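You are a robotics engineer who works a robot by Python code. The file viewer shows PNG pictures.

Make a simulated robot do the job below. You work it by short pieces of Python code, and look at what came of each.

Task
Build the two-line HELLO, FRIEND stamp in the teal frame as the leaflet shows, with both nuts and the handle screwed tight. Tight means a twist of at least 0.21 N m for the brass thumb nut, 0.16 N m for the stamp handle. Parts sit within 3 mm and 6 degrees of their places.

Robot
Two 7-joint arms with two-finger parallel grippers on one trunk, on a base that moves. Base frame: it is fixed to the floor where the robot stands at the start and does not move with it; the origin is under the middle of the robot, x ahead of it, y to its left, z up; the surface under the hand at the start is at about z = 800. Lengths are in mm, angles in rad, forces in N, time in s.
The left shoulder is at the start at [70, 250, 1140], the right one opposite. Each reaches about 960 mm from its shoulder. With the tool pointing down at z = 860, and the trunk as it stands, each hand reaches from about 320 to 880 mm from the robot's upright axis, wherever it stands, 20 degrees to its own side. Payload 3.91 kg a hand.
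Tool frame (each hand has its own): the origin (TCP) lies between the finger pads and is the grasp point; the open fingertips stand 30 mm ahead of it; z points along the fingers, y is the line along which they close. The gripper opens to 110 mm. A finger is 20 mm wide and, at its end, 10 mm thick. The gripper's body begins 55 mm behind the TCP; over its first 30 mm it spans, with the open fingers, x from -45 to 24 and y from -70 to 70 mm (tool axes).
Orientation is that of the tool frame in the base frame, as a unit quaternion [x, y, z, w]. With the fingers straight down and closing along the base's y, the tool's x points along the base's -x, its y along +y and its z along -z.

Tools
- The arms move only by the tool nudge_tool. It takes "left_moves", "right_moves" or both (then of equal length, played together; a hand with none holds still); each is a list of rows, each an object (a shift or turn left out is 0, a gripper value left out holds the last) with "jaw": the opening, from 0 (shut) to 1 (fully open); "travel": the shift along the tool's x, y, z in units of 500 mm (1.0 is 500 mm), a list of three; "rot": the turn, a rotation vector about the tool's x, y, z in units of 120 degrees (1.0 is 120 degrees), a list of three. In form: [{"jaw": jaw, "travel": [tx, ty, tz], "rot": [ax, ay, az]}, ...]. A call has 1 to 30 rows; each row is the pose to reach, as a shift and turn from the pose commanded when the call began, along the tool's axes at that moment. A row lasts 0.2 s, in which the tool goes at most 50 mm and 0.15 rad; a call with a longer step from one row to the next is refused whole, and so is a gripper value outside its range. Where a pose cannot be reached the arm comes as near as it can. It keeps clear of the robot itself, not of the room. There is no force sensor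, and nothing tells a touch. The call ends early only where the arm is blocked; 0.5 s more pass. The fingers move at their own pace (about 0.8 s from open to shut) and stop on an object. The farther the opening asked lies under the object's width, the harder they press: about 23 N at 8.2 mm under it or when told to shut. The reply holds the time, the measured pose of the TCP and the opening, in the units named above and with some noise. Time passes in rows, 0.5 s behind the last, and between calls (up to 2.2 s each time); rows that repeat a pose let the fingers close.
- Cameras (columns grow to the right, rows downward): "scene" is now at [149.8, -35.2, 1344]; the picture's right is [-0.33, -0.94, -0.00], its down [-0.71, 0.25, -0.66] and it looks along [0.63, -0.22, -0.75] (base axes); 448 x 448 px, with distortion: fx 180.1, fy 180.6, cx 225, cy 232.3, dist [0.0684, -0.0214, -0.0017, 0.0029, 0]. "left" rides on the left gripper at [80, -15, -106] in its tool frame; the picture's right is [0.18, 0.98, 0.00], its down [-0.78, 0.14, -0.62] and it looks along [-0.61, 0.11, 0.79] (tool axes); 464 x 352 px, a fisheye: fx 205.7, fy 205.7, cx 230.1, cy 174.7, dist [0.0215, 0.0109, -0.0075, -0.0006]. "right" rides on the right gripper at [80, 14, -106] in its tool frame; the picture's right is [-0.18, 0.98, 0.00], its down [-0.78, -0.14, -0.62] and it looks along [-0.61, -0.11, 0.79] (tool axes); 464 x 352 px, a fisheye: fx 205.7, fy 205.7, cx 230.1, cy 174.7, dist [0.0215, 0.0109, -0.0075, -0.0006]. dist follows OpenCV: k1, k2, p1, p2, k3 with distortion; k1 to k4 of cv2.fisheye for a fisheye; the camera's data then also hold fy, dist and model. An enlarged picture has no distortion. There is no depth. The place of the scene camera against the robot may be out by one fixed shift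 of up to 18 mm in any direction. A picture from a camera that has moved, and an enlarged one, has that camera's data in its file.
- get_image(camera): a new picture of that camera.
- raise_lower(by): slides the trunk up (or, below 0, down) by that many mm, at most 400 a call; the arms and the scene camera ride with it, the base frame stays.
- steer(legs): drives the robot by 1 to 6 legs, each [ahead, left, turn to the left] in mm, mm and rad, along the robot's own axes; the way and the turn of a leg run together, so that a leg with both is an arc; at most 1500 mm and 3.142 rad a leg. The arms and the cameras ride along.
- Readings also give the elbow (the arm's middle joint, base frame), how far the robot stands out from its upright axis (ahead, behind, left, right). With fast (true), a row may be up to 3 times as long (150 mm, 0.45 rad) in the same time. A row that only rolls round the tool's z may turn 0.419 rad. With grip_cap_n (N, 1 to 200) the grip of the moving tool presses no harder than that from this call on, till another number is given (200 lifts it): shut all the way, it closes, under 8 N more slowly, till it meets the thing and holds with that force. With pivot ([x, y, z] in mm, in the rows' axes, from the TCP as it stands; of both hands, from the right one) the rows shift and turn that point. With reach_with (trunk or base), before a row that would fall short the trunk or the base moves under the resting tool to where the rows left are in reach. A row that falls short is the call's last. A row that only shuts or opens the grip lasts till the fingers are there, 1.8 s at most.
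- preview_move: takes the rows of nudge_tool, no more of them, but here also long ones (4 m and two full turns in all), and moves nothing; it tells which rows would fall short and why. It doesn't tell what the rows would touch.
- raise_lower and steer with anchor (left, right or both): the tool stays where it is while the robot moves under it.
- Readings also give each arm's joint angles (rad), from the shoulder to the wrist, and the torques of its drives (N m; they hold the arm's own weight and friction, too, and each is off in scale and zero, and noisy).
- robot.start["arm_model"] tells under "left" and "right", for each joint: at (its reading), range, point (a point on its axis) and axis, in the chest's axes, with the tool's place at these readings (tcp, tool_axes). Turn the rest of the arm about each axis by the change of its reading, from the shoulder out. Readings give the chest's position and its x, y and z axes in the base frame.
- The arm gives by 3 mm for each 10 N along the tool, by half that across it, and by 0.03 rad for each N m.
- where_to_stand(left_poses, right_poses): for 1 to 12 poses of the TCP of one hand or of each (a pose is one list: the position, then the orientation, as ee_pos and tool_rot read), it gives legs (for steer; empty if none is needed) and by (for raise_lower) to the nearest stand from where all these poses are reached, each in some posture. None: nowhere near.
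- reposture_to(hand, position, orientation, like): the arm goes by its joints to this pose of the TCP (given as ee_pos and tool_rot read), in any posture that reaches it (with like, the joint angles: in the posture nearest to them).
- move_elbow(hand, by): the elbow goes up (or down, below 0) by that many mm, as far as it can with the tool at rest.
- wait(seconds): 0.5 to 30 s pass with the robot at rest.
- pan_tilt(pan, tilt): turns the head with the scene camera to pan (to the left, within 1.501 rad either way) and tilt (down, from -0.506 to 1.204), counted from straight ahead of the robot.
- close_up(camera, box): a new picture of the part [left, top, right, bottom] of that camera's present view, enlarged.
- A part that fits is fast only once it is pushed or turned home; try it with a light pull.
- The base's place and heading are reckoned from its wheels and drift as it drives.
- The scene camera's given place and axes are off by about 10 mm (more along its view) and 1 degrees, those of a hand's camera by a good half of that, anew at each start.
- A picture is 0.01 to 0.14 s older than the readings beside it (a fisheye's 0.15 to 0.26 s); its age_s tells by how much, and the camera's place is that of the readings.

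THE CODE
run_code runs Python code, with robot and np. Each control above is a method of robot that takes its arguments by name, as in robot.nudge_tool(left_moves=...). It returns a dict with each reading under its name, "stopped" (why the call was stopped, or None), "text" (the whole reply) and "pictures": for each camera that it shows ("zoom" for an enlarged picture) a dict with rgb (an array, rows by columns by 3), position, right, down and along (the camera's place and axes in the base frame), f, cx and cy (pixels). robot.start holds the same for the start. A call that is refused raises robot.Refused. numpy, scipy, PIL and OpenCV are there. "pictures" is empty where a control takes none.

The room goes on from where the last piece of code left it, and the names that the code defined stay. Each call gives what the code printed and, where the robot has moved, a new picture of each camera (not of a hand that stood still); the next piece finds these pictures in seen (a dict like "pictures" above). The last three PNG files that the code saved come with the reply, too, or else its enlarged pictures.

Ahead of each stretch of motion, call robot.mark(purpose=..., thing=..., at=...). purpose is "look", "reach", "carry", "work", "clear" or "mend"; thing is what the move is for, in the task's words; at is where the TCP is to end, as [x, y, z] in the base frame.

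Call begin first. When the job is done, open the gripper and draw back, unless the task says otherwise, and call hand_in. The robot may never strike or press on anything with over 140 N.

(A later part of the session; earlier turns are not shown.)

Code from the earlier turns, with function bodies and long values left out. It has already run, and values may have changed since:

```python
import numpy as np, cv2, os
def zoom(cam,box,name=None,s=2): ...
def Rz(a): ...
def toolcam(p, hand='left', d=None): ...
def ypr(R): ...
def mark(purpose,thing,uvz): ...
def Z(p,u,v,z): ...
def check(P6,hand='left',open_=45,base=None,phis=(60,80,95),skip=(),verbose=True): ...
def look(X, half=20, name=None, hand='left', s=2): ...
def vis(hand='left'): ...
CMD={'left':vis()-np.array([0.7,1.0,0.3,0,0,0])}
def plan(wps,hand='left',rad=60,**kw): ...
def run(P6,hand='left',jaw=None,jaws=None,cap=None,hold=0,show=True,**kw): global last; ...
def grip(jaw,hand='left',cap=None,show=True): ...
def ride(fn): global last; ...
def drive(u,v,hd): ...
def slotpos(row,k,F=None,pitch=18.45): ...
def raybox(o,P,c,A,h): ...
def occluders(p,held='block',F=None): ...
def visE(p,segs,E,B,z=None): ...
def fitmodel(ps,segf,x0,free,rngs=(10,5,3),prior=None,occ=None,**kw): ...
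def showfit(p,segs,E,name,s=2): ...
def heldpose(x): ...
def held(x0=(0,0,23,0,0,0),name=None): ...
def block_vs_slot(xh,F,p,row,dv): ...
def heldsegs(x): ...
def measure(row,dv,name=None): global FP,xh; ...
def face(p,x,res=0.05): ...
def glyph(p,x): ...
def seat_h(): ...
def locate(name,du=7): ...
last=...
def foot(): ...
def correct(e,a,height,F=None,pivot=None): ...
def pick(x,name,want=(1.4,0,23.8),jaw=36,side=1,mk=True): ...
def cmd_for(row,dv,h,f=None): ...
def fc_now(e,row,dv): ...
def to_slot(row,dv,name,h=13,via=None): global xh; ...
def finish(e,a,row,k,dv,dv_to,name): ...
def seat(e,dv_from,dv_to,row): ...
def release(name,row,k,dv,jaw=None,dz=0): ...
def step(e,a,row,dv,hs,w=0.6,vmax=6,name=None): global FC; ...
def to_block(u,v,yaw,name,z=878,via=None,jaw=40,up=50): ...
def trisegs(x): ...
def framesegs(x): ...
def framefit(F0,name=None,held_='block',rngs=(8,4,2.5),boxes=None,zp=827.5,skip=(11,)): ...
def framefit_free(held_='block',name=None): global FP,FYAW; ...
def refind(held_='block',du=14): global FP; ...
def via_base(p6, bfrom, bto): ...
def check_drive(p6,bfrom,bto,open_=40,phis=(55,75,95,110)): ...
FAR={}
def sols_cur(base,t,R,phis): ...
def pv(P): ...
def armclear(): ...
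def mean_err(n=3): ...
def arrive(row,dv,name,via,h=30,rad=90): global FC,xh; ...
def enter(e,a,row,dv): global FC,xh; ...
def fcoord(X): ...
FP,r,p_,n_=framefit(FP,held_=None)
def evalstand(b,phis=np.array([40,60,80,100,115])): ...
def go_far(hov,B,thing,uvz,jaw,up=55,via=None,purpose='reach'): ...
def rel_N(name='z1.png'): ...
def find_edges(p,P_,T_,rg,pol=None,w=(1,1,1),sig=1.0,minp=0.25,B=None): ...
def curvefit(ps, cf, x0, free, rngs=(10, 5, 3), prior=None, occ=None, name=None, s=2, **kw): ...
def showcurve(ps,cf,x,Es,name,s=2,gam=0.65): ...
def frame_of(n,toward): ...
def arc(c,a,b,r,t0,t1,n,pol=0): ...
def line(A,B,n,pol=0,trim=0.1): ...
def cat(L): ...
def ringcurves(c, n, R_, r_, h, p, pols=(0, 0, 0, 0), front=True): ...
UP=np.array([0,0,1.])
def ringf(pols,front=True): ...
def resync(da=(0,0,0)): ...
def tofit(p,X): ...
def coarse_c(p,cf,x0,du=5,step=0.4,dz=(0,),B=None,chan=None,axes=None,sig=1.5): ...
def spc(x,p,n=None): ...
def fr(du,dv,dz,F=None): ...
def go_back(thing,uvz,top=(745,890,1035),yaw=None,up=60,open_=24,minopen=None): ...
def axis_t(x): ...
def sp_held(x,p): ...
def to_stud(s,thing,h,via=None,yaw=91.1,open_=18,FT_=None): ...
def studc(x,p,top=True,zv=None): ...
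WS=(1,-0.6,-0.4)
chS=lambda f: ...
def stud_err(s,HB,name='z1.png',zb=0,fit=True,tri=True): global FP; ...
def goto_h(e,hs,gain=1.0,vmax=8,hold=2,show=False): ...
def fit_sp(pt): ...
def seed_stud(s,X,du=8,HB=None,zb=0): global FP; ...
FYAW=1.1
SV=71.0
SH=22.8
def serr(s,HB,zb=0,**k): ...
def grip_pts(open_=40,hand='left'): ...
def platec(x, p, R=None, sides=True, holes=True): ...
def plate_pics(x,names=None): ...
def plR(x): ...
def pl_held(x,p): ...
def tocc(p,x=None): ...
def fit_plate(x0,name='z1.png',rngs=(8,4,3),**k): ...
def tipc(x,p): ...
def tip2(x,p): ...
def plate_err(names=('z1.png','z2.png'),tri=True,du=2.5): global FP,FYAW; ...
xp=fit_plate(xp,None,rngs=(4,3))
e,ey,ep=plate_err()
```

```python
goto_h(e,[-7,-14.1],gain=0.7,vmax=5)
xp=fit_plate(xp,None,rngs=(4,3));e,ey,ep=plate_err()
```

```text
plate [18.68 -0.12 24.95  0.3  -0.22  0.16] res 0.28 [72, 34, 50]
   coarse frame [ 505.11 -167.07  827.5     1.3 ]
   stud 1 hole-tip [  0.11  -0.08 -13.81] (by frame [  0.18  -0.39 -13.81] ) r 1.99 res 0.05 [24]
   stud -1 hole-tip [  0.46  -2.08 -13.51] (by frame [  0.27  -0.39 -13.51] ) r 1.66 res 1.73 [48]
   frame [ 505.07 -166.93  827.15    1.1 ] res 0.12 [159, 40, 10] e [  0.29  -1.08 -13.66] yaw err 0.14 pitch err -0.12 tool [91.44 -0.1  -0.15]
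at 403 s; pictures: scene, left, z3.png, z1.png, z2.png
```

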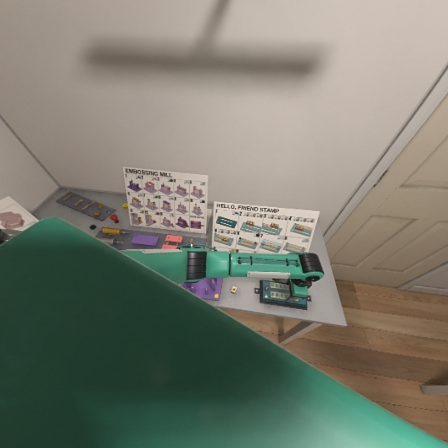

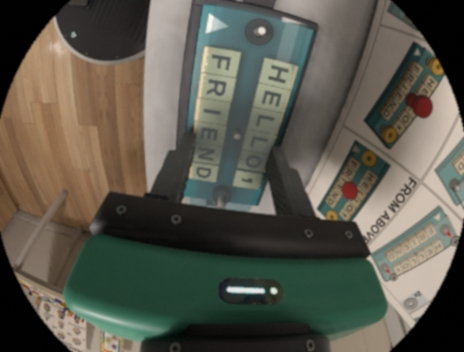

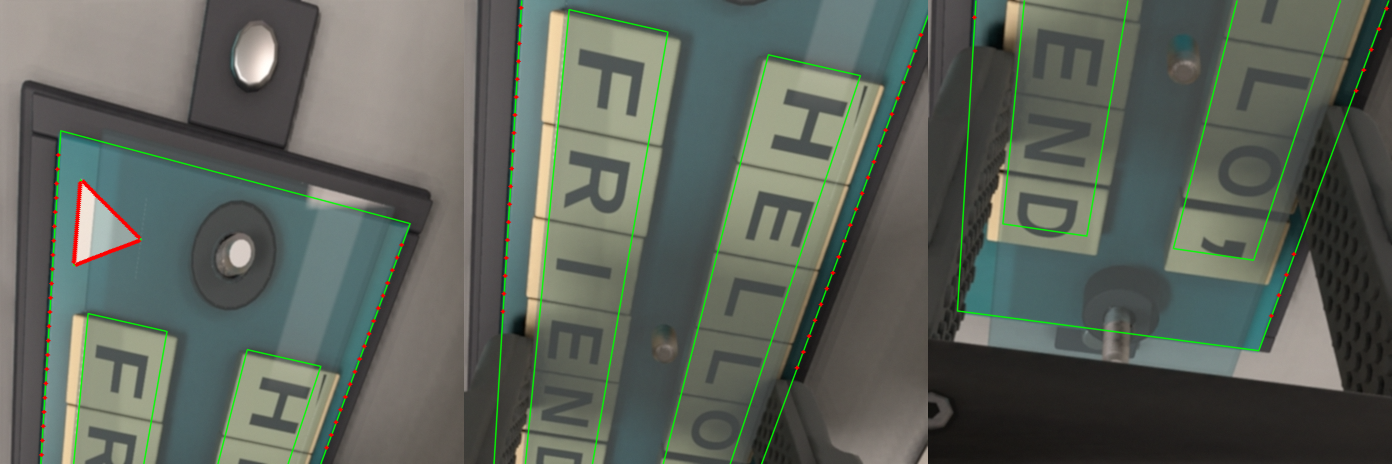

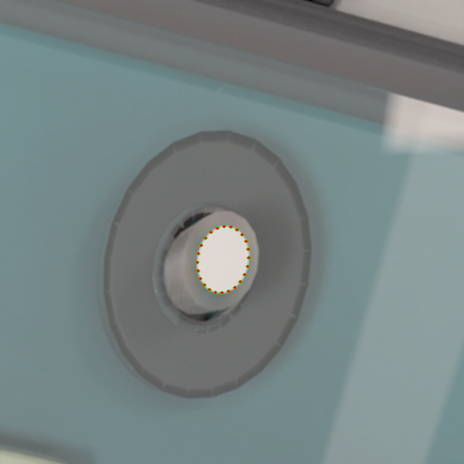

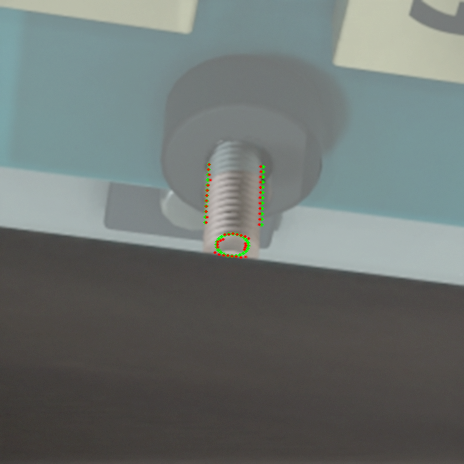

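```python
c=CMD['left'].copy();c[2]-=0.5
run([c],show=False)
mark('clear','plate',c[:3]+[0,0,45]);grip(68,show=False);HELD_PTS=np.zeros((0,4))
xq=fit_plate(xp,'z1.png',rngs=(6,4,3));print(xq[:3]-xp[:3])
FP,r,p_,n_=framefit(FP,None,None);print(FP,r,'plate top in frame',fcoord(p_['ttool']+p_['Rtool']@xq[:3]))
zoom('right',[322,70,372,120],'z2.png',2);print(CMD['left'],vis())
```

```text
plate [17.7  -1.42 23.15  0.72 -0.18 -0.01] res 0.27 [68, 49, 66]
[-0.98 -1.3  -1.8 ]
[ 503.91 -166.19  826.75    0.95] 0.14859003060690412 plate top in frame [-0.63 -0.57 13.24]
[ 499.86 -184.21  863.22   91.1     0.      0.  ] [ 505.06 -184.58  863.03   91.27   -0.36   -0.14]
at 404 s; pictures: scene, left, z1.png, z2.png
```

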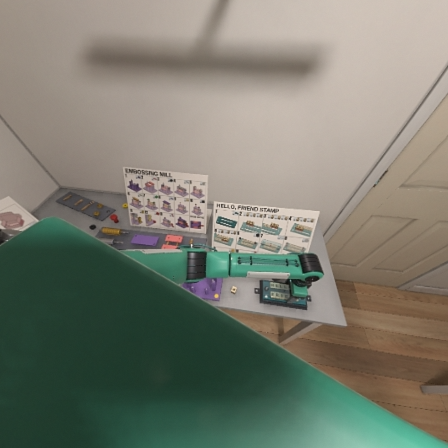

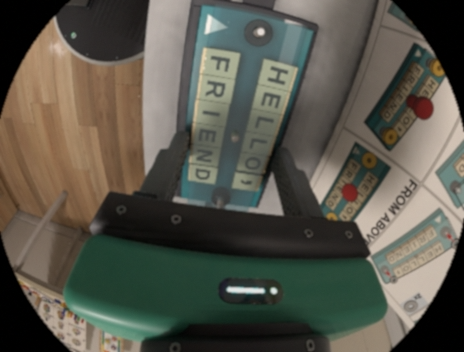

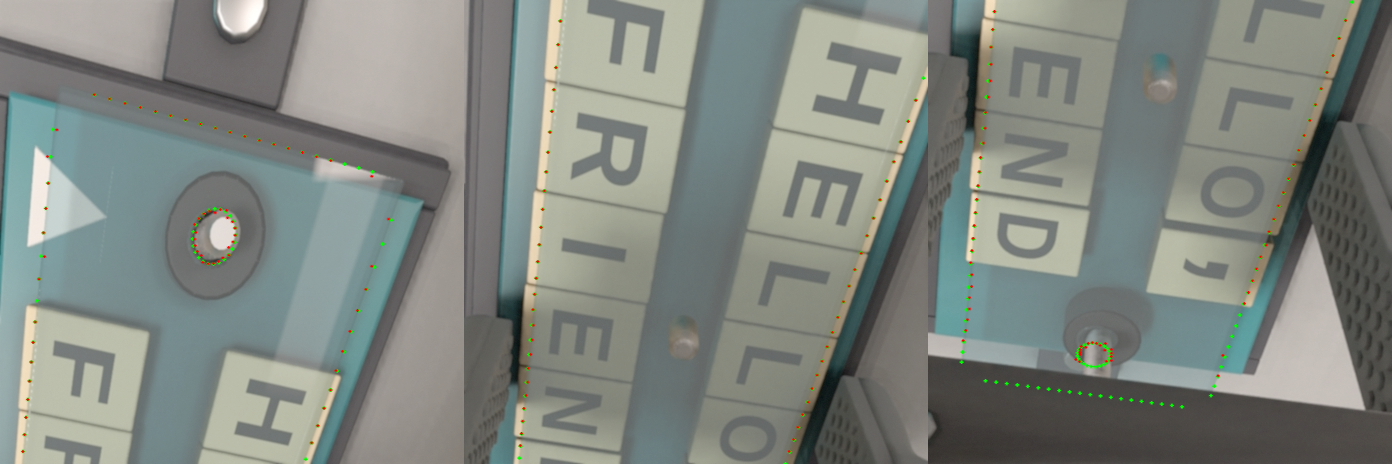

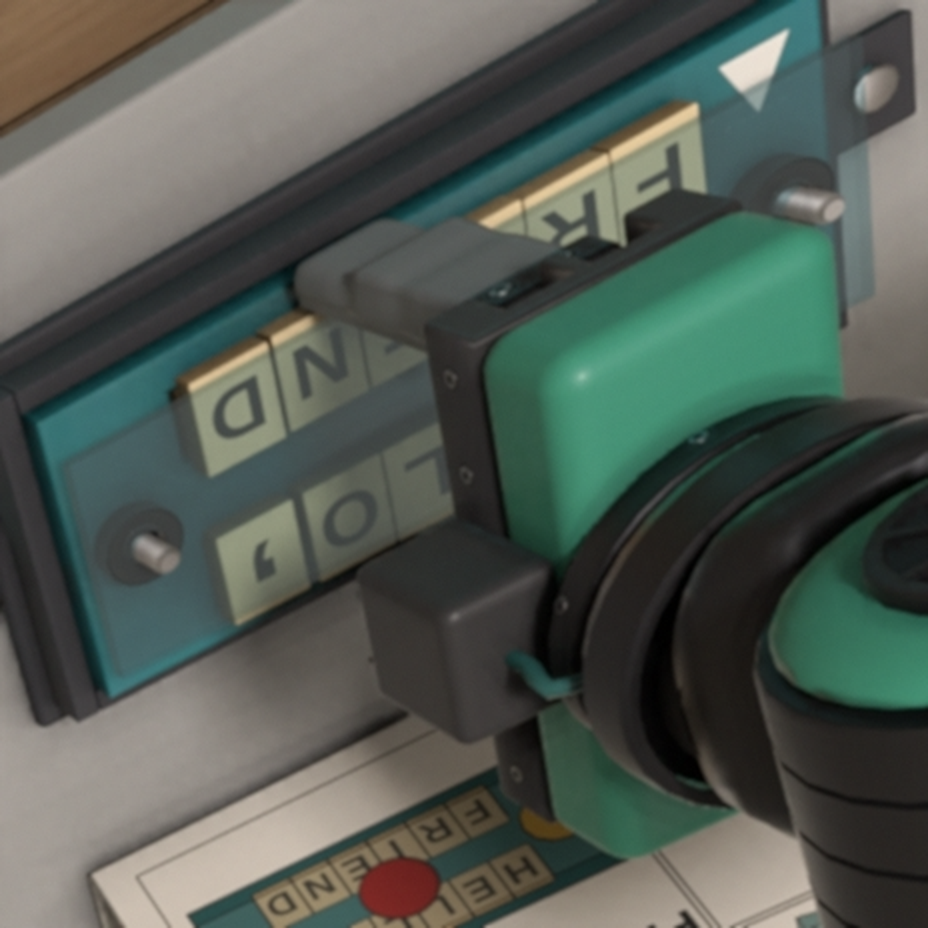

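```python
B6=(336,245,-20)
FAR['w1']=np.array([875.2,939.5,814.])
go_far([870,935,1010,164,0,0],B6,'washer',(875,939.5,842),30,via=[[515,20,1005,105],[545,300,1025,128]])
resync()
p=look(FAR['w1'],45,'z1.png')
```

```text
arm clear {60: (179, 'hello'), 80: (179, 'hello'), 95: (179, 'hello')} hand clear (72, 'purple') 
  qmin [-1.17  0.03 -2.03  1.26  1.14 -1.23 -0.48] qmax [ 1.38  1.45  0.8   2.2   1.51 -1.05  0.54]
  drive clear (90, 'wall')
t=410 at [ 591.68  746.2  1008.33  164.11    0.33    0.1 ] open 30.0 | vis-cmd [-0.93  2.25 -1.67  0.26  0.33  0.1 ] read-cmd [-0.59  2.56 -2.3 ] 
    q [ 0.18  1.76 -1.16  1.26  2.23 -0.76 -0.65] tau [ 5.19 24.78  5.93 -3.99 -0.26  0.09  0.4 ] chest 1399.7
base [ 339.08  239.68  -20.1  1400.1 ] hand [ 868.28  931.18 1013.02  163.89    0.08   -0.03] None
((np.float64(106.31820460515121), 'wall'), (np.float64(94.31820460515121), 'wall')) 35.0
CMD [ 867.35  933.43 1011.36  163.89    0.08   -0.03] vis [ 867.35  933.43 1011.36  164.15    0.41    0.07]
at 412 s; pictures: scene, right, left, z1.png
```

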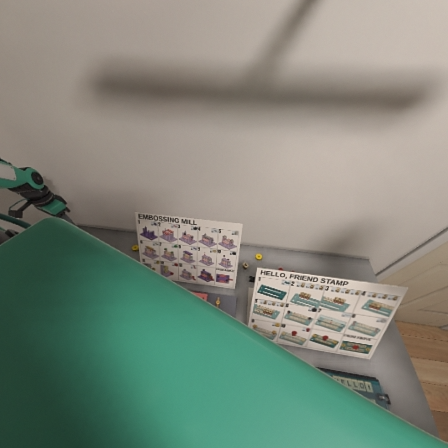

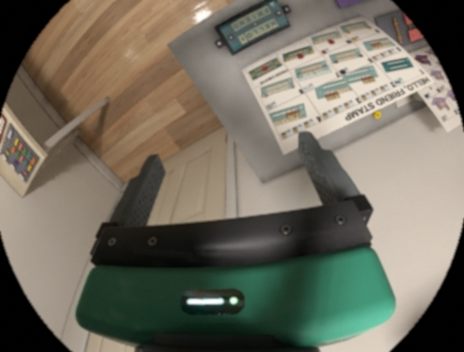

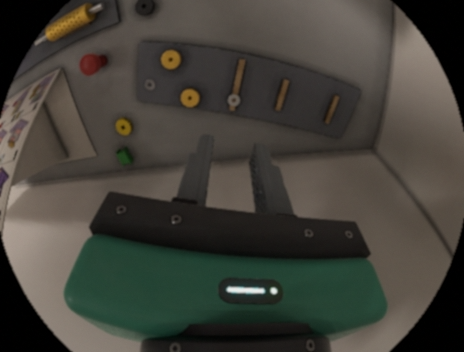

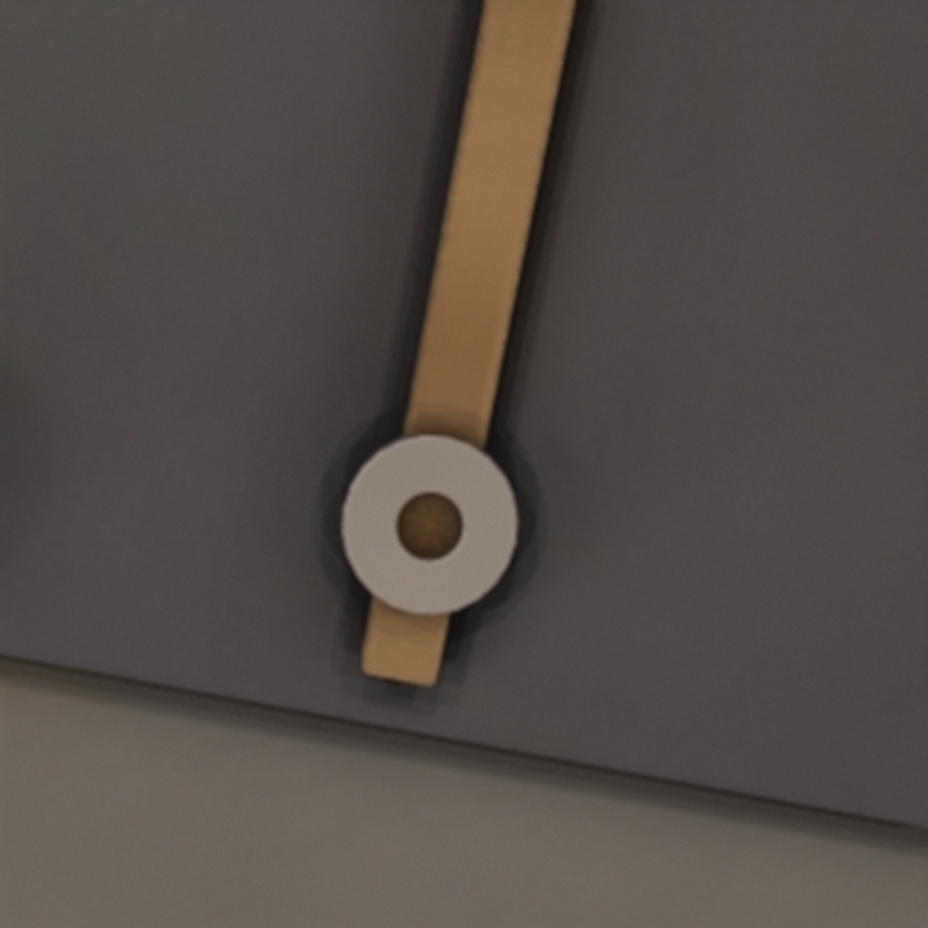

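```python
def wsh(x,p,n=None):
    c=x[:3];a,b,n=frame_of(UP if n is None else n,p['position']-c);R_,r_,h=x[3:6]
    return cat([arc(c,a,b,R_,95,265,36,-1),arc(c,a,b,r_,-80,80,18,1),arc(c,a,b,R_,-75,75,30,-1),arc(c,a,b,r_,110,250,14,1)])
x,r,n=curvefit(p,wsh,np.r_[Z(p,430,526,816),9,3.3,0],(0,1,3,4),rngs=(5,3,2));print(x,r,n)
x,r,n=curvefit(p,wsh,np.r_[x[:3],9,3.3,0],(0,1,2,4),rngs=(5,3,2));print(x,r,n)
W1=x.copy()
g=np.array([x[0],x[1],843,164,0,0]);mark('reach','washer',g[:3])
P=plan([g+[0,0,60,0,0,0],g+[0,0,42,0,0,0]],rad=20);P=np.vstack([P,[g+[0,0,k,0,0,0] for k in (31,24,22)]]);check(P,open_=30,phis=(30,40,60))
run(P,hold=2)
p=look(np.r_[W1[:2],816],18,'z2.png')
y=coarse_c(p,wsh,np.r_[W1[:2],816,9,3.3,0],du=6)
y,r,n=curvefit(p,wsh,y,(0,1,2,4),rngs=(5,3,2),name='z1.png');print(y,r,n,tofit(p,y))
```

```text
[877.63 936.11 816.     9.13   3.44   0.  ] 0.11705285035140618 [98]
[876.29 936.17 820.42   9.     3.39   0.  ] 0.11664782661946639 [98]
  arm clear {30: (96, 'wall'), 40: (96, 'wall'), 60: (96, 'wall')} hand clear (84, 'wall') 
  qmin [ 0.09  1.4  -1.26  0.9   2.13 -0.8  -0.73] qmax [ 3.56  1.55  1.85  1.23  2.17 -0.75 -0.62]
t=414 at [878.66 935.81 863.98 164.16   0.32   0.24] open 30.0 | vis-cmd [ 2.38 -0.36 -1.02  0.16  0.32  0.24] read-cmd [2.1  1.87 0.2 ] 
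    q [ 0.18  1.4  -1.12  0.91  2.13 -0.75 -0.72] tau [ 6.81 24.65  5.31 -3.35 -0.25  0.16  0.53] chest 1401.0
[879.05 937.5  815.99   9.     3.44   0.  ] 0.14119562940162012 [98] [ 0.35  1.93 47.99]
at 414 s; pictures: scene, right, left, z2.png, z1.png
```

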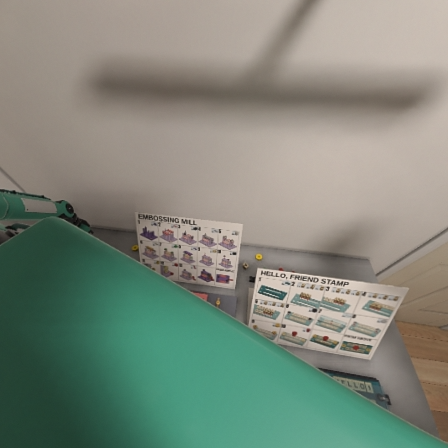

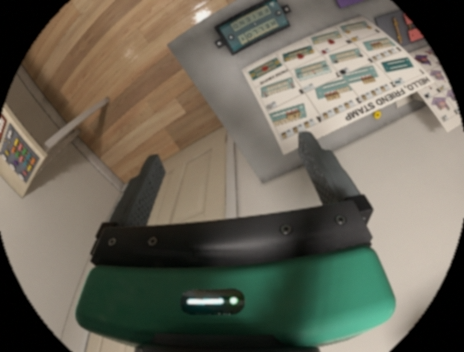

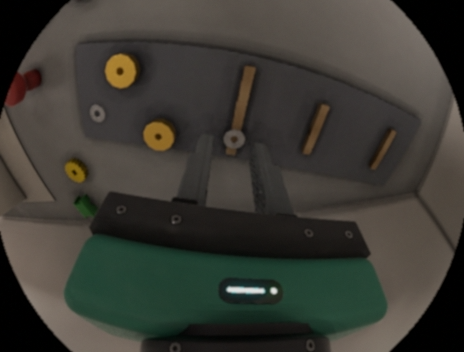

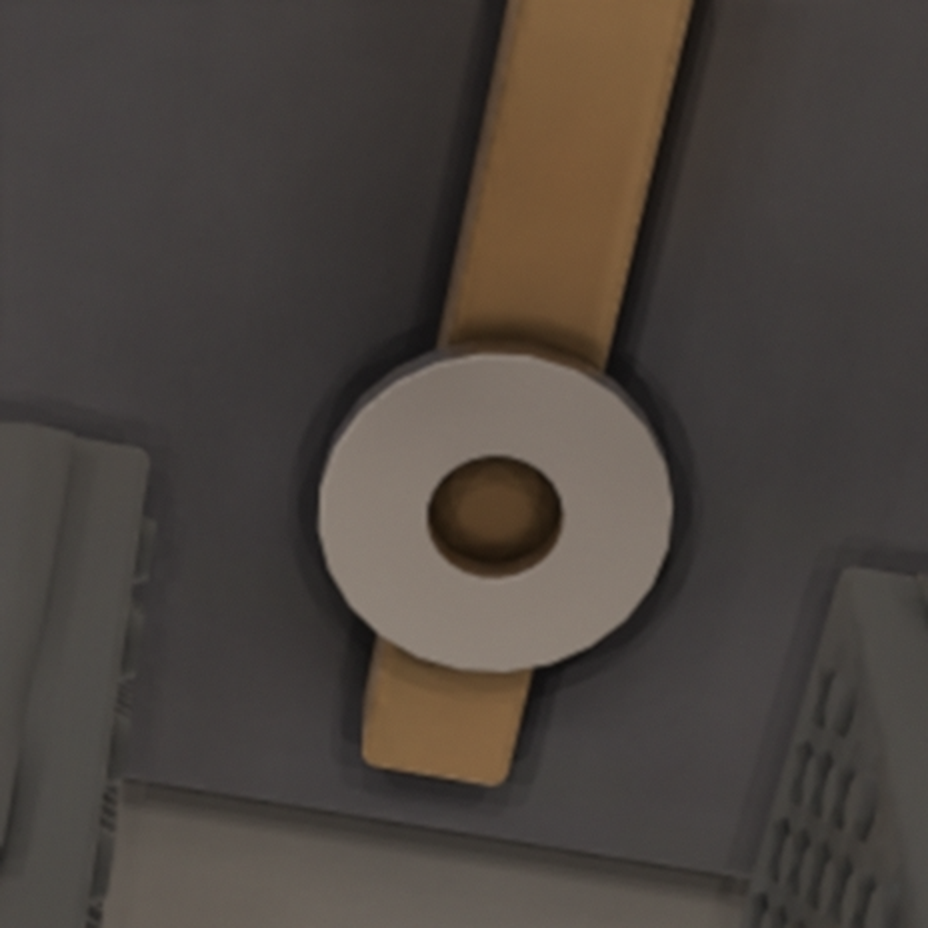

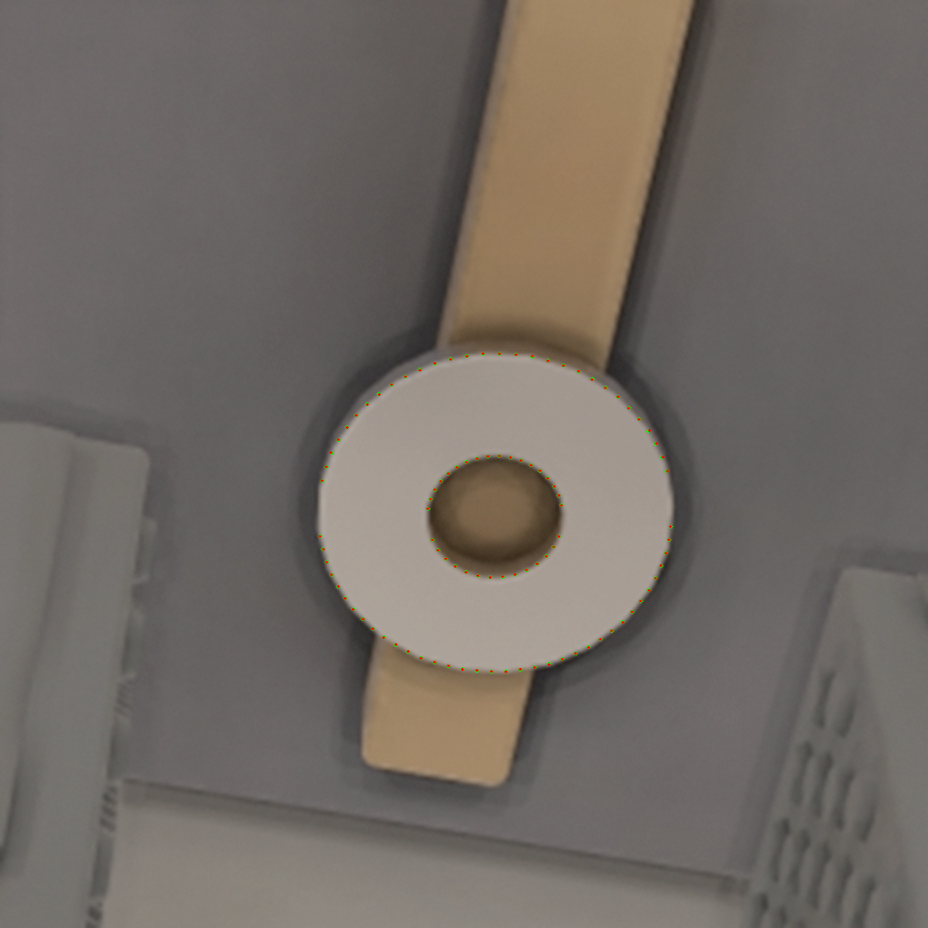

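```python
t=tofit(p,y);c=CMD['left'].copy();c[:3]+=p['Rtool']@np.array([t[0]*.6,t[1]*.75,t[2]-26.6])
run(plan([c+[0,0,7,0,0,0],c],vmax=8,rad=4),hold=2,jaw=26)
p=look(y[:3],18)
y=coarse_c(p,wsh,y,du=4)
y,r,n=curvefit(p,wsh,y,(0,1,2,4),rngs=(5,3,2),name='z1.png',s=1,occ=lambda p,x:occluders(p,None));t=tofit(p,y);print(y,r,n,t)
assert abs(t[0])<3 and abs(t[1])<2.5 and 24<t[2]<29.5 and r<0.5
c=CMD['left'].copy();c[:3]+=p['Rtool']@np.array([t[0]*.7,t[1]*.7,np.clip(t[2]-26.3,-1,2)*.8])
run([c,c],jaws=[None,0],hold=1);print(last['left_opening'])
pt=toolcam(zoom('left',[208,122,258,172],'z2.png'))
```

```text
t=416 at [880.95 938.73 841.91 164.23   0.34   0.24] open 26.5 | vis-cmd [ 4.39  1.23 -1.69  0.23  0.34  0.24] read-cmd [ 3.49  2.81 -1.21] 
    q [ 0.19  1.33 -1.11  0.81  2.12 -0.77 -0.76] tau [ 6.19 24.22  5.34 -3.52 -0.19  0.23  0.52] chest 1401.0
[880.3  938.39 816.55   9.     3.44   0.  ] 0.1719649865040595 [98] [ 0.69 -0.4  25.36]
t=417 at [878.72 938.59 841.95 164.22   0.22   0.26] open 17.2 | vis-cmd [ 2.7   1.23 -2.4   0.22  0.22  0.26] read-cmd [ 2.55  3.07 -1.55] 
    q [ 0.18  1.33 -1.11  0.82  2.13 -0.76 -0.76] tau [ 6.29 23.54  5.88 -4.06 -0.13 -0.01  0.46] chest 1401.0
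17.2
at 417 s; pictures: scene, left, z1.png, z2.png
```

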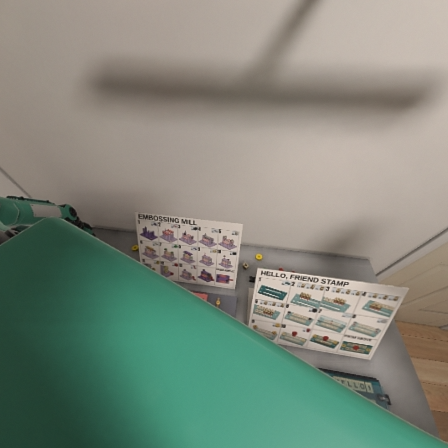

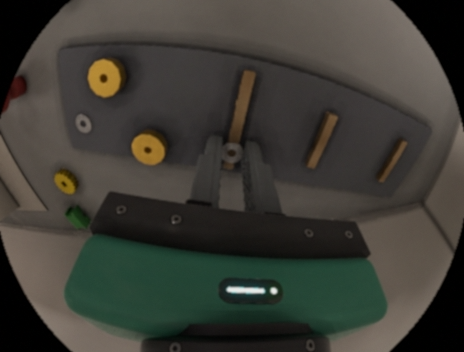

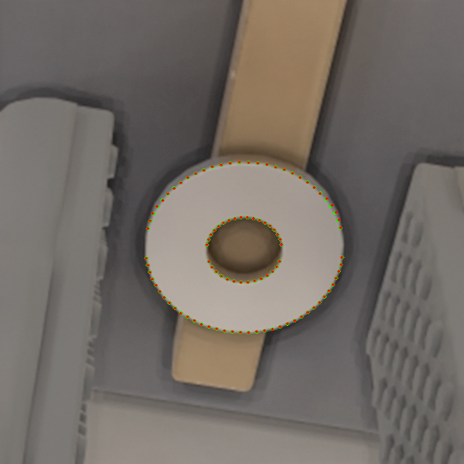

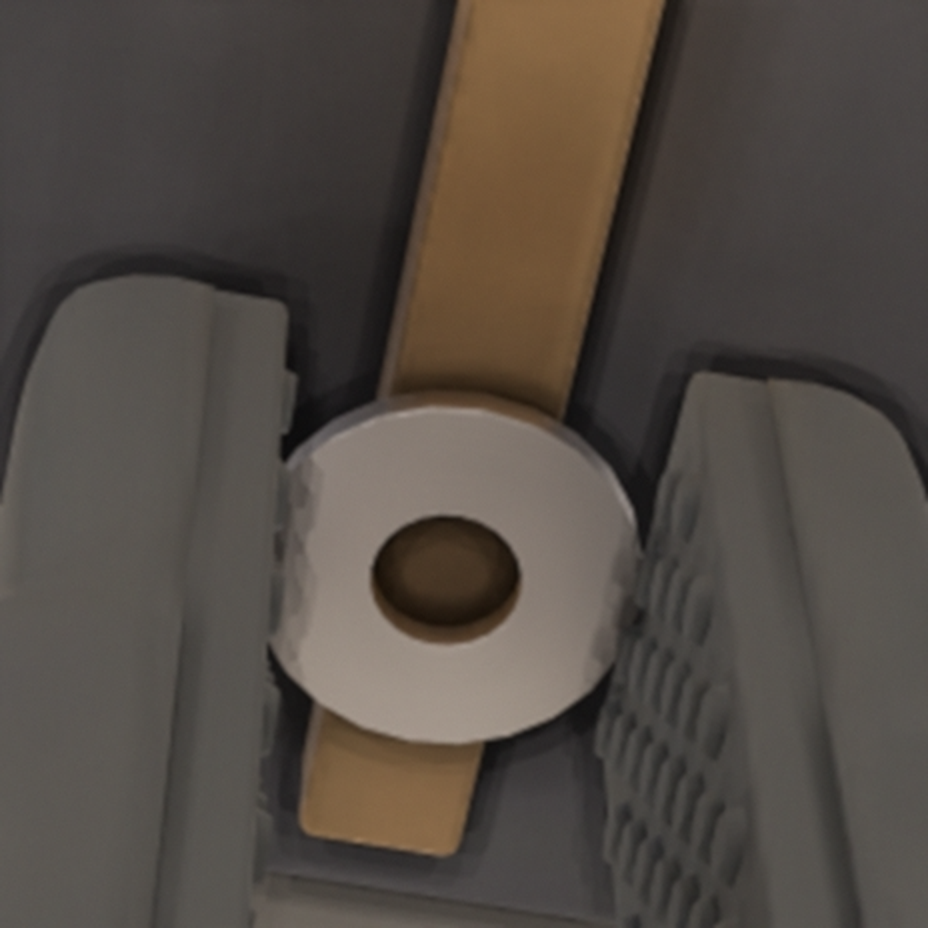

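```python
def w_held(x,p):
    c=x[:3];a,b,n=frame_of(axis_t(x),p['position']-c);R_,r_,h=x[3:6]
    return cat([arc(c,a,b,R_,125,240,36,0),arc(c,a,b,r_,-80,80,18,0),arc(c,a,b,R_,-70,45,30,0),arc(c,a,b,r_,110,250,14,0)])
def fit_w(x0=None,name='z2.png',box=[208,122,258,172]):
    pt=toolcam(zoom('left',box))
    if x0 is None: x0=coarse_c(pt,w_held,[0,0,26,9,3.44,0,0,0],du=3,step=.2)
    xa,r,n=curvefit(pt,w_held,x0,(0,1,2,4,6,7),rngs=(4,3,2),name=name,s=1,prior=lambda x:np.array([x[7]/0.5]));print('   washer',xa,'res %.2f'%r);return xa
xw=fit_w(name='z1.png')
mark('carry','washer',fr(0,71,42))
c=CMD['left'];run(plan([c+[0,0,20,0,0,0],c+[-3,-3,60,0,0,0]],vmax=22,rad=10),hold=2)
xw=fit_w(xw)
```

```text
washer [-0.79 -0.12 26.26  9.    3.44  0.    0.21 -1.26] res 0.14
t=418 at [874.52 936.53 903.26 164.17   0.3    0.21] open 17.2 | vis-cmd [ 1.49  2.16 -1.09  0.17  0.3   0.21] read-cmd [1.2  1.39 0.15] 
    q [ 0.14  1.51 -1.1   1.04  2.15 -0.74 -0.68] tau [ 6.68 23.54  5.92 -4.22 -0.1   0.03  0.33] chest 1401.0
   washer [-1.31 -0.03 27.17  9.    3.47  0.   -0.46 -1.36] res 0.20
at 418 s; pictures: scene, left, z1.png, z2.png
```

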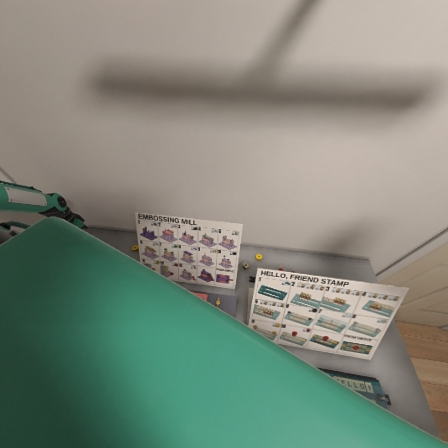

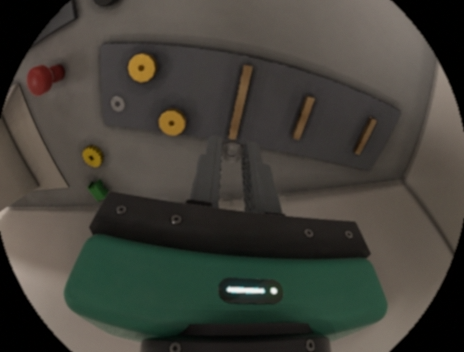

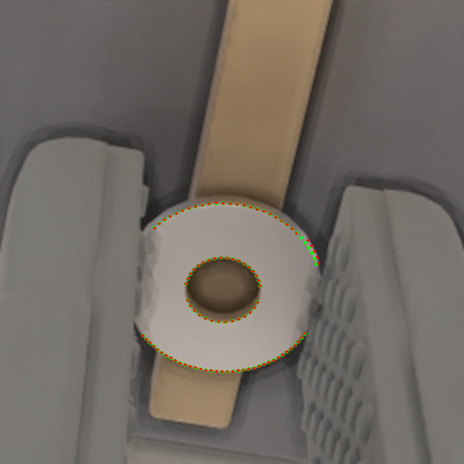

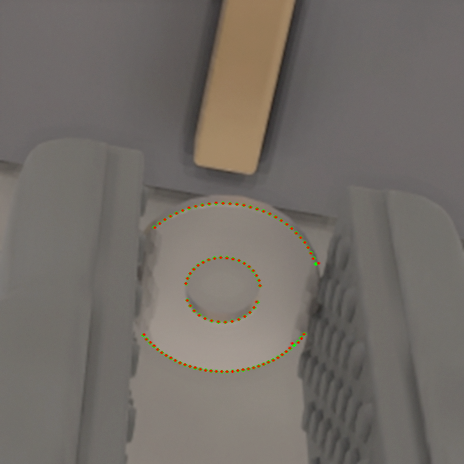

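```python
xw=np.array([-0.8,-0.12,26.3,9,3.44,0,0,0]);FT=xw[:3]+[0,0,1.6];HB=[([-10.3,-9.5,25.5],[8.7,9.5,28.5])]
go_back('washer',fr(0,71,42),top=(850,915,1012),yaw=140,up=30,minopen=15);resync()
to_stud(1,'washer',SH+24,via=[[530,300,1022,112],[505,40,1005,95]])
print(last['left_opening']);xw2=fit_w(xw)
refind();p_=framefit_free(HB,'z3.png');p=look(fr(0,71,20),18,'z1.png')
```

```text
arm clear {40: (99, 'wall'), 60: (99, 'wall'), 80: (99, 'wall')} hand clear (87, 'wall') 
  qmin [-1.02  1.32  0.03  1.07  1.75 -0.99 -0.86] qmax [ 4.95  1.39  1.11  1.37  1.77 -0.93 -0.57]
  drive clear (86, 'pink')
t=420 at [ 852.68  914.76 1008.51  140.28    0.17    0.13] open 17.2 | vis-cmd [ 2.68 -0.24 -3.49  0.28  0.17  0.13] read-cmd [ 2.56  1.17 -1.1 ] 
    q [ 0.15  1.81 -1.18  1.38  2.23 -0.69 -1.03] tau [ 6.47 23.18  5.94 -5.01 -0.01 -0.01  0.43] chest 1401.0
((np.float64(119.80736115770958), 'wall'), (np.float64(102.30520964466632), 'wall')) 33.0
base [  59.3    52.04  -19.87 1400.4 ] hand [ 568.73  729.93 1013.24  140.33    0.09   -0.06] None
CMD [ 571.41  729.71 1009.76  140.33    0.09   -0.06] vis [ 571.41  729.71 1009.76  140.61    0.27    0.07]
  arm clear {60: (185, 'hello'), 80: (185, 'hello'), 95: (178, 'hello')} hand clear (70, 'purple') 
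  qmin [-1.18  0.26 -2.03  1.42  1.1  -1.23 -0.81] qmax [ 5.08  1.45  0.84  2.24  1.46 -1.08  0.39]
t=429 at [505.36 -93.84 903.97  91.58   0.36  -0.26] open 17.2 | vis-cmd [ 2.63  1.36  2.52  0.48  0.36 -0.26] read-cmd [4.36 1.9  4.05] 
    q [ 0.58  0.28 -1.13  1.65  0.63 -1.65 -0.09] tau [18.03 -3.69  6.78  6.59 -0.05  0.17  0.42] chest 1400.9
17.2
   washer [-0.54 -0.13 25.98  9.    3.5   0.    2.19 -2.2 ] res 0.39
   coarse frame [ 505.41 -161.19  827.5     1.3 ]
   frame [ 504.63 -161.7   827.35    0.67] res 0.06 [146, 7]
at 429 s; pictures: scene, right, left, z2.png, z3.png, z1.png
```

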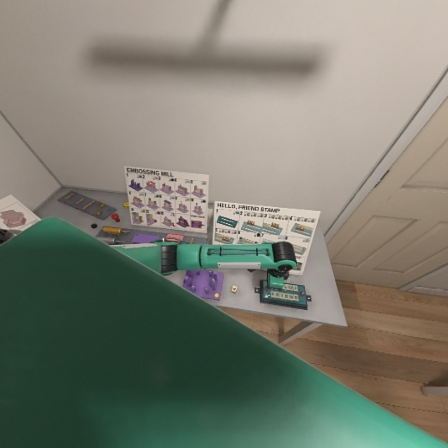

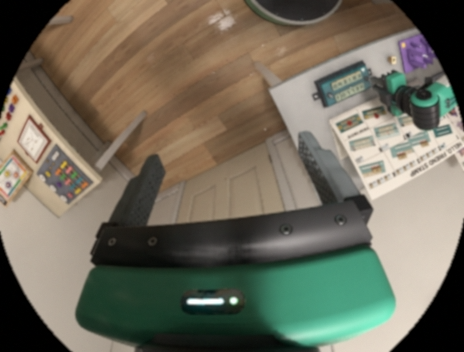

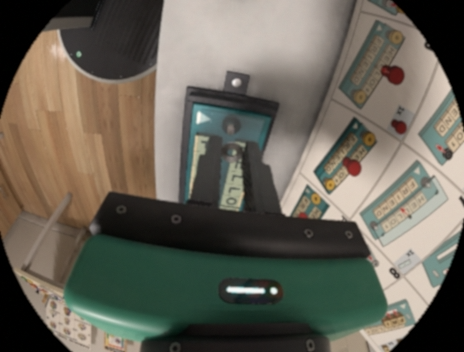

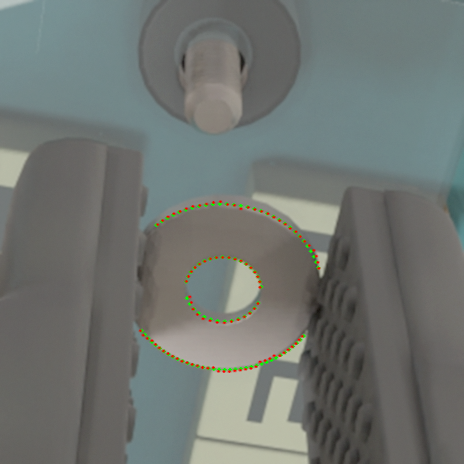

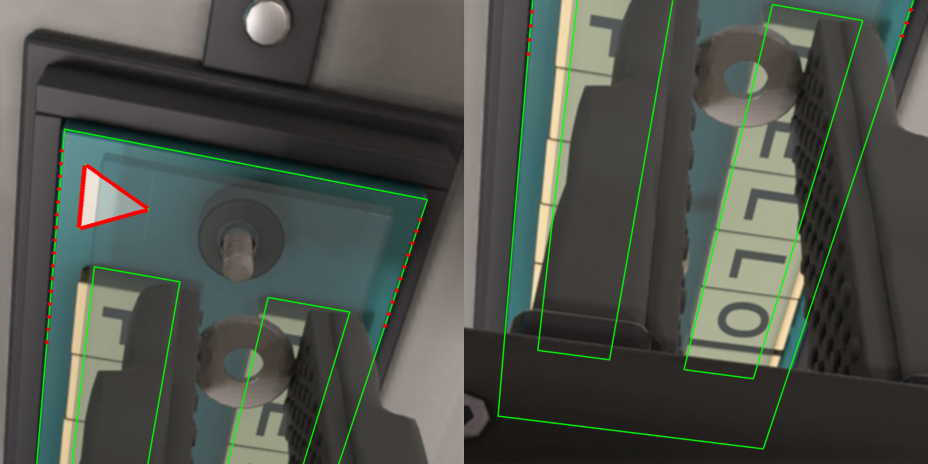

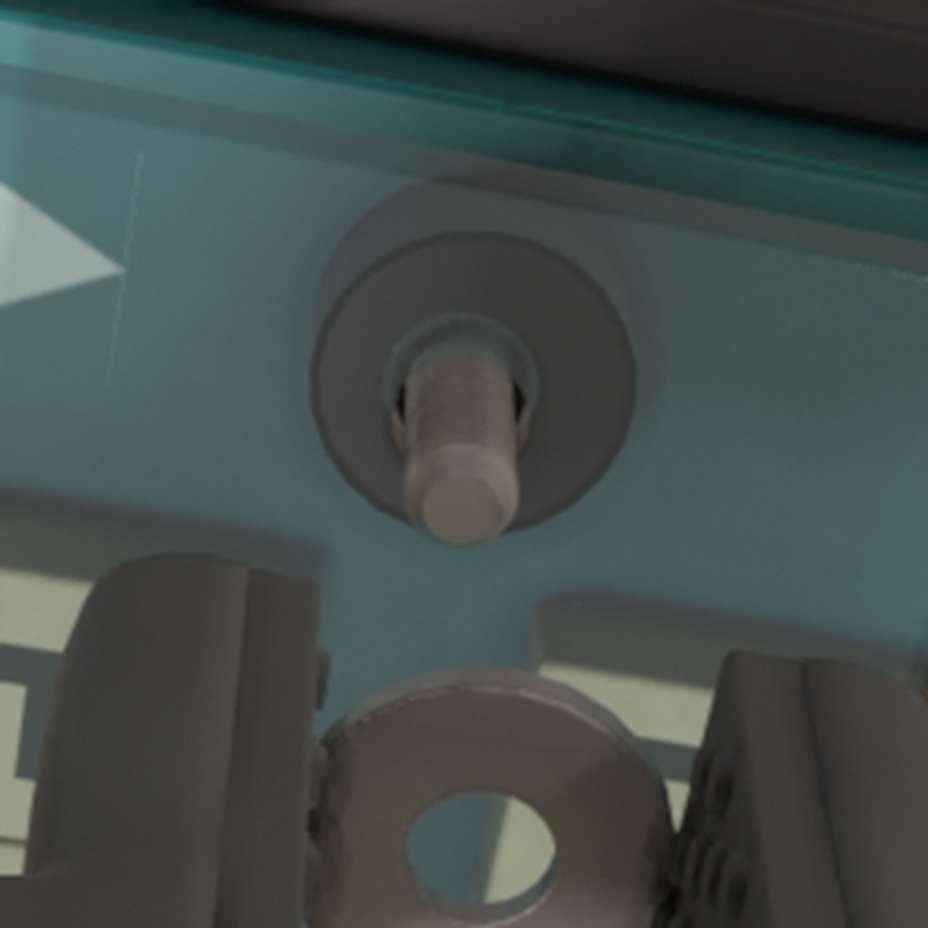

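```python
def tip3(x,p):
    c=x[:3];a,b,n=frame_of(UP,p['position']-c);R_=2.97
    return cat([arc(c,a,b,2.0,-120,120,20,0),arc(c,a,b,2.0,135,225,10,-1),line(c+b*R_-n*9.5,c+b*R_-n*2,10,-1),line(c-b*R_-n*2,c-b*R_-n*9.5,10,-1)])
def tip_err(s,HB,name='z1.png',fit=True,du=1.2,occ=True,seed=True):
    global FP
    if s>0 and seed: refind()
    FP,r,p_,n_=framefit(FP,None,HB)
    p=look(fr(0,s*SV,SH-2),16);X=fr(0,s*SV,SH)+p['ttool']-p_['ttool'];ft=p['ttool']+p['Rtool']@FT;RF=Rz(-np.radians(FP[3]))
    e0=RF@(ft-X);e=e0
    if fit:
        B=occluders(p,HB) if occ else None
        x0=coarse_c(p,tip3,X,du=du,step=.15,sig=2,B=B,chan=chS)
        x,r2,n=curvefit(p,tip3,x0,(0,1),rngs=(4,3),name=name,s=1,sig=1.5,w=WS,occ=(lambda p,x:B) if occ else None);e=RF@(ft-x[:3])
        print('   frame',FP,'res %.2f'%r,n_,'| foot-tip by frame',e0,'by tip',e,'res %.2f'%r2,n,'tool',ypr(p['Rtool']))
    else:
        showcurve([p],tip3,X,[[]],name,1);print('   frame',FP,'res %.2f'%r,n_,'| foot-tip by frame',e0,'tool',ypr(p['Rtool']))
    return e,e0
e,e0=tip_err(1,HB)
assert np.abs(e-e0).max()<1.0
c=CMD['left'];c[3:]+=0  # orientation is within half a degree
goto_h(e,[12,2.5],gain=0.85,vmax=10)
e,e0=tip_err(1,HB,'z2.png',fit=False)
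```

```text
coarse frame [ 504.63 -161.7   827.5     0.67]
   frame [ 504.63 -161.7   827.35    0.66] res 0.06 [146, 7] | foot-tip by frame [ 1.54 -4.13 25.93] by tip [ 1.45 -3.85 25.93] res 0.56 [49] tool [91.58  0.36 -0.26]
   coarse frame [ 505.13 -163.7   827.5     0.67]
   frame [ 505.13 -163.45  827.66    0.62] res 0.06 [133, 11] | foot-tip by frame [0.37 1.56 2.44] tool [91.59  0.31 -0.23]
at 431 s; pictures: scene, left, z1.png, z2.png
```

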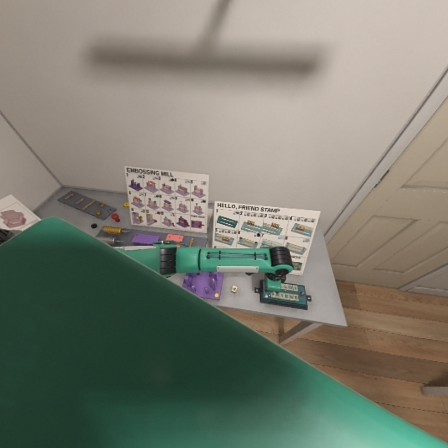

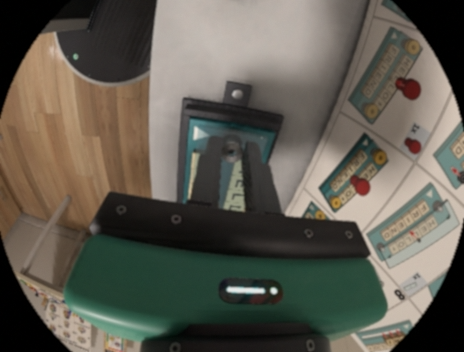

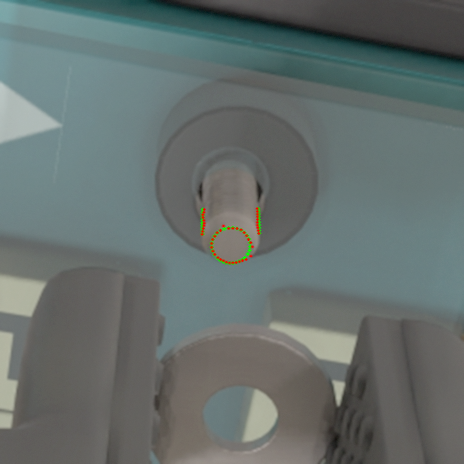

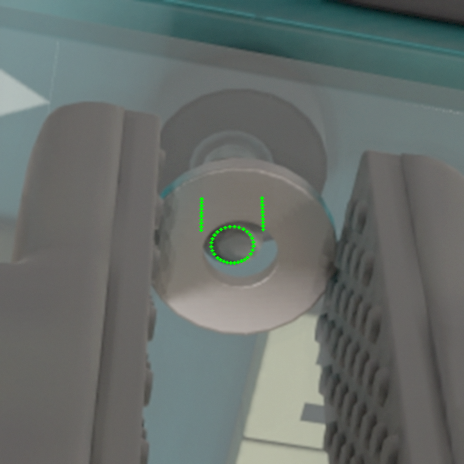

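```python
goto_h(e+[-.05,.2,0],[1.2],gain=0.9,vmax=2)
e,e0=tip_err(1,HB,'z2.png',fit=False)
if np.hypot(e[0]-.05,e[1]+.2)<0.7:
    goto_h(e+[-.05,.2,0],[-3.5],gain=0.7,vmax=2.5)
    e,e0=tip_err(1,HB,'z3.png',fit=False)
```

```text
coarse frame [ 505.63 -163.45  827.5     0.67]
   frame [ 505.47 -163.81  826.89    0.69] res 0.09 [140, 15] | foot-tip by frame [ 1.05 -0.79  1.37] tool [91.66  0.35 -0.24]
at 432 s; pictures: scene, z2.png
```

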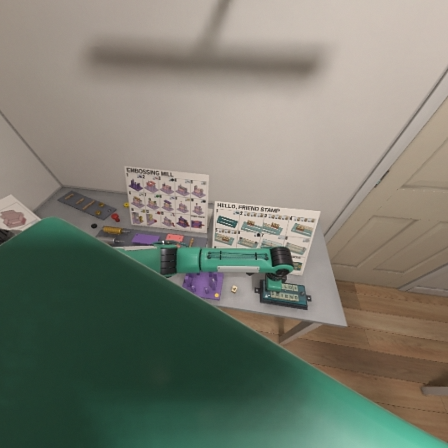

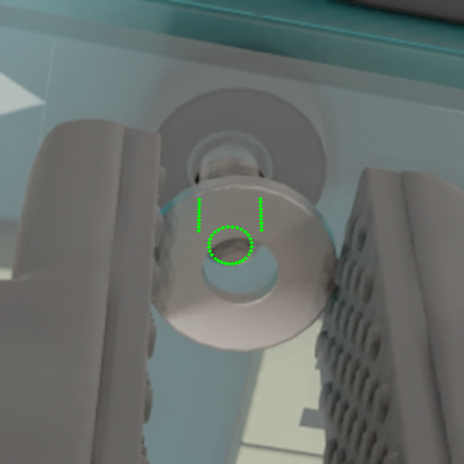

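```python
goto_h(e+[-.05,.2,0],[0.7],gain=0.65,vmax=2)
e,e0=tip_err(1,HB,'z2.png',fit=False)
if np.hypot(e[0]-.05,e[1]+.2)<0.9:
    goto_h(e+[-.05,.2,0],[-3.5],gain=0.6,vmax=2.5)
    e,e0=tip_err(1,HB,'z3.png',fit=False)
```

```text
coarse frame [ 505.97 -162.31  827.5     0.67]
   frame [ 505.81 -163.34  825.92    0.67] res 0.15 [133, 34] | foot-tip by frame [0.24 0.08 0.26] tool [91.69  0.29 -0.29]
   coarse frame [ 504.81 -164.84  827.5     0.67]
   frame [ 504.75 -165.34  826.95    0.61] res 0.12 [129, 37] | foot-tip by frame [-0.31 -0.65 -2.35] tool [91.51  0.39 -0.19]
at 434 s; pictures: scene, left, z2.png, z3.png
```

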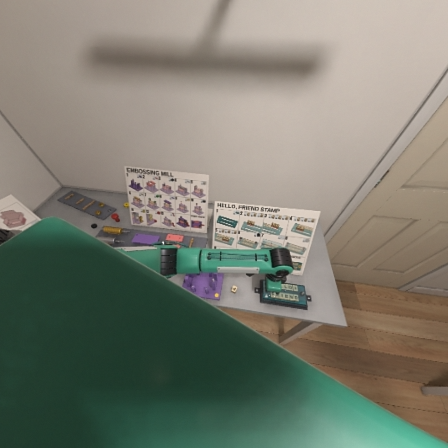

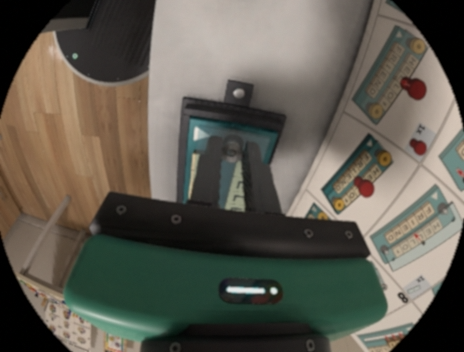

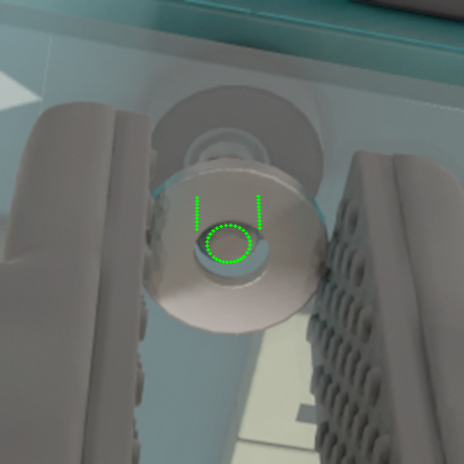

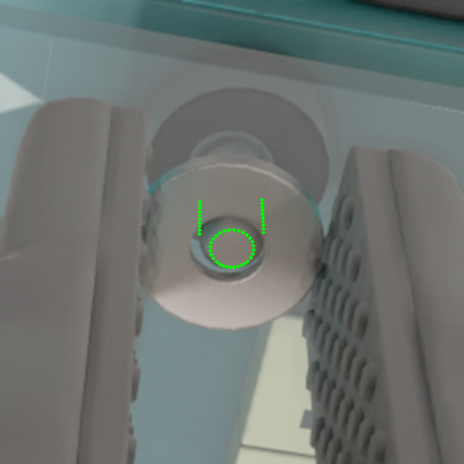

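```python
goto_h(e+[-.05,.2,0],[-7.9],gain=0.8,vmax=3.5)
e,e0=tip_err(1,HB,'z3.png',fit=False)
assert e[2]<-6
mark('clear','washer',CMD['left'][:3]+[0,0,45]);run([CMD['left']],jaw=26,hold=1,show=False)
p=look(fr(0,SV,16),20,'z1.png')
```

```text
coarse frame [ 504.75 -163.34  827.5     0.67]
   frame [ 505.19 -163.46  827.67    0.78] res 0.12 [127, 67] | foot-tip by frame [-0.41 -0.87 -8.06] tool [91.55  0.29 -0.36]
at 436 s; pictures: scene, left, z3.png, z1.png
```

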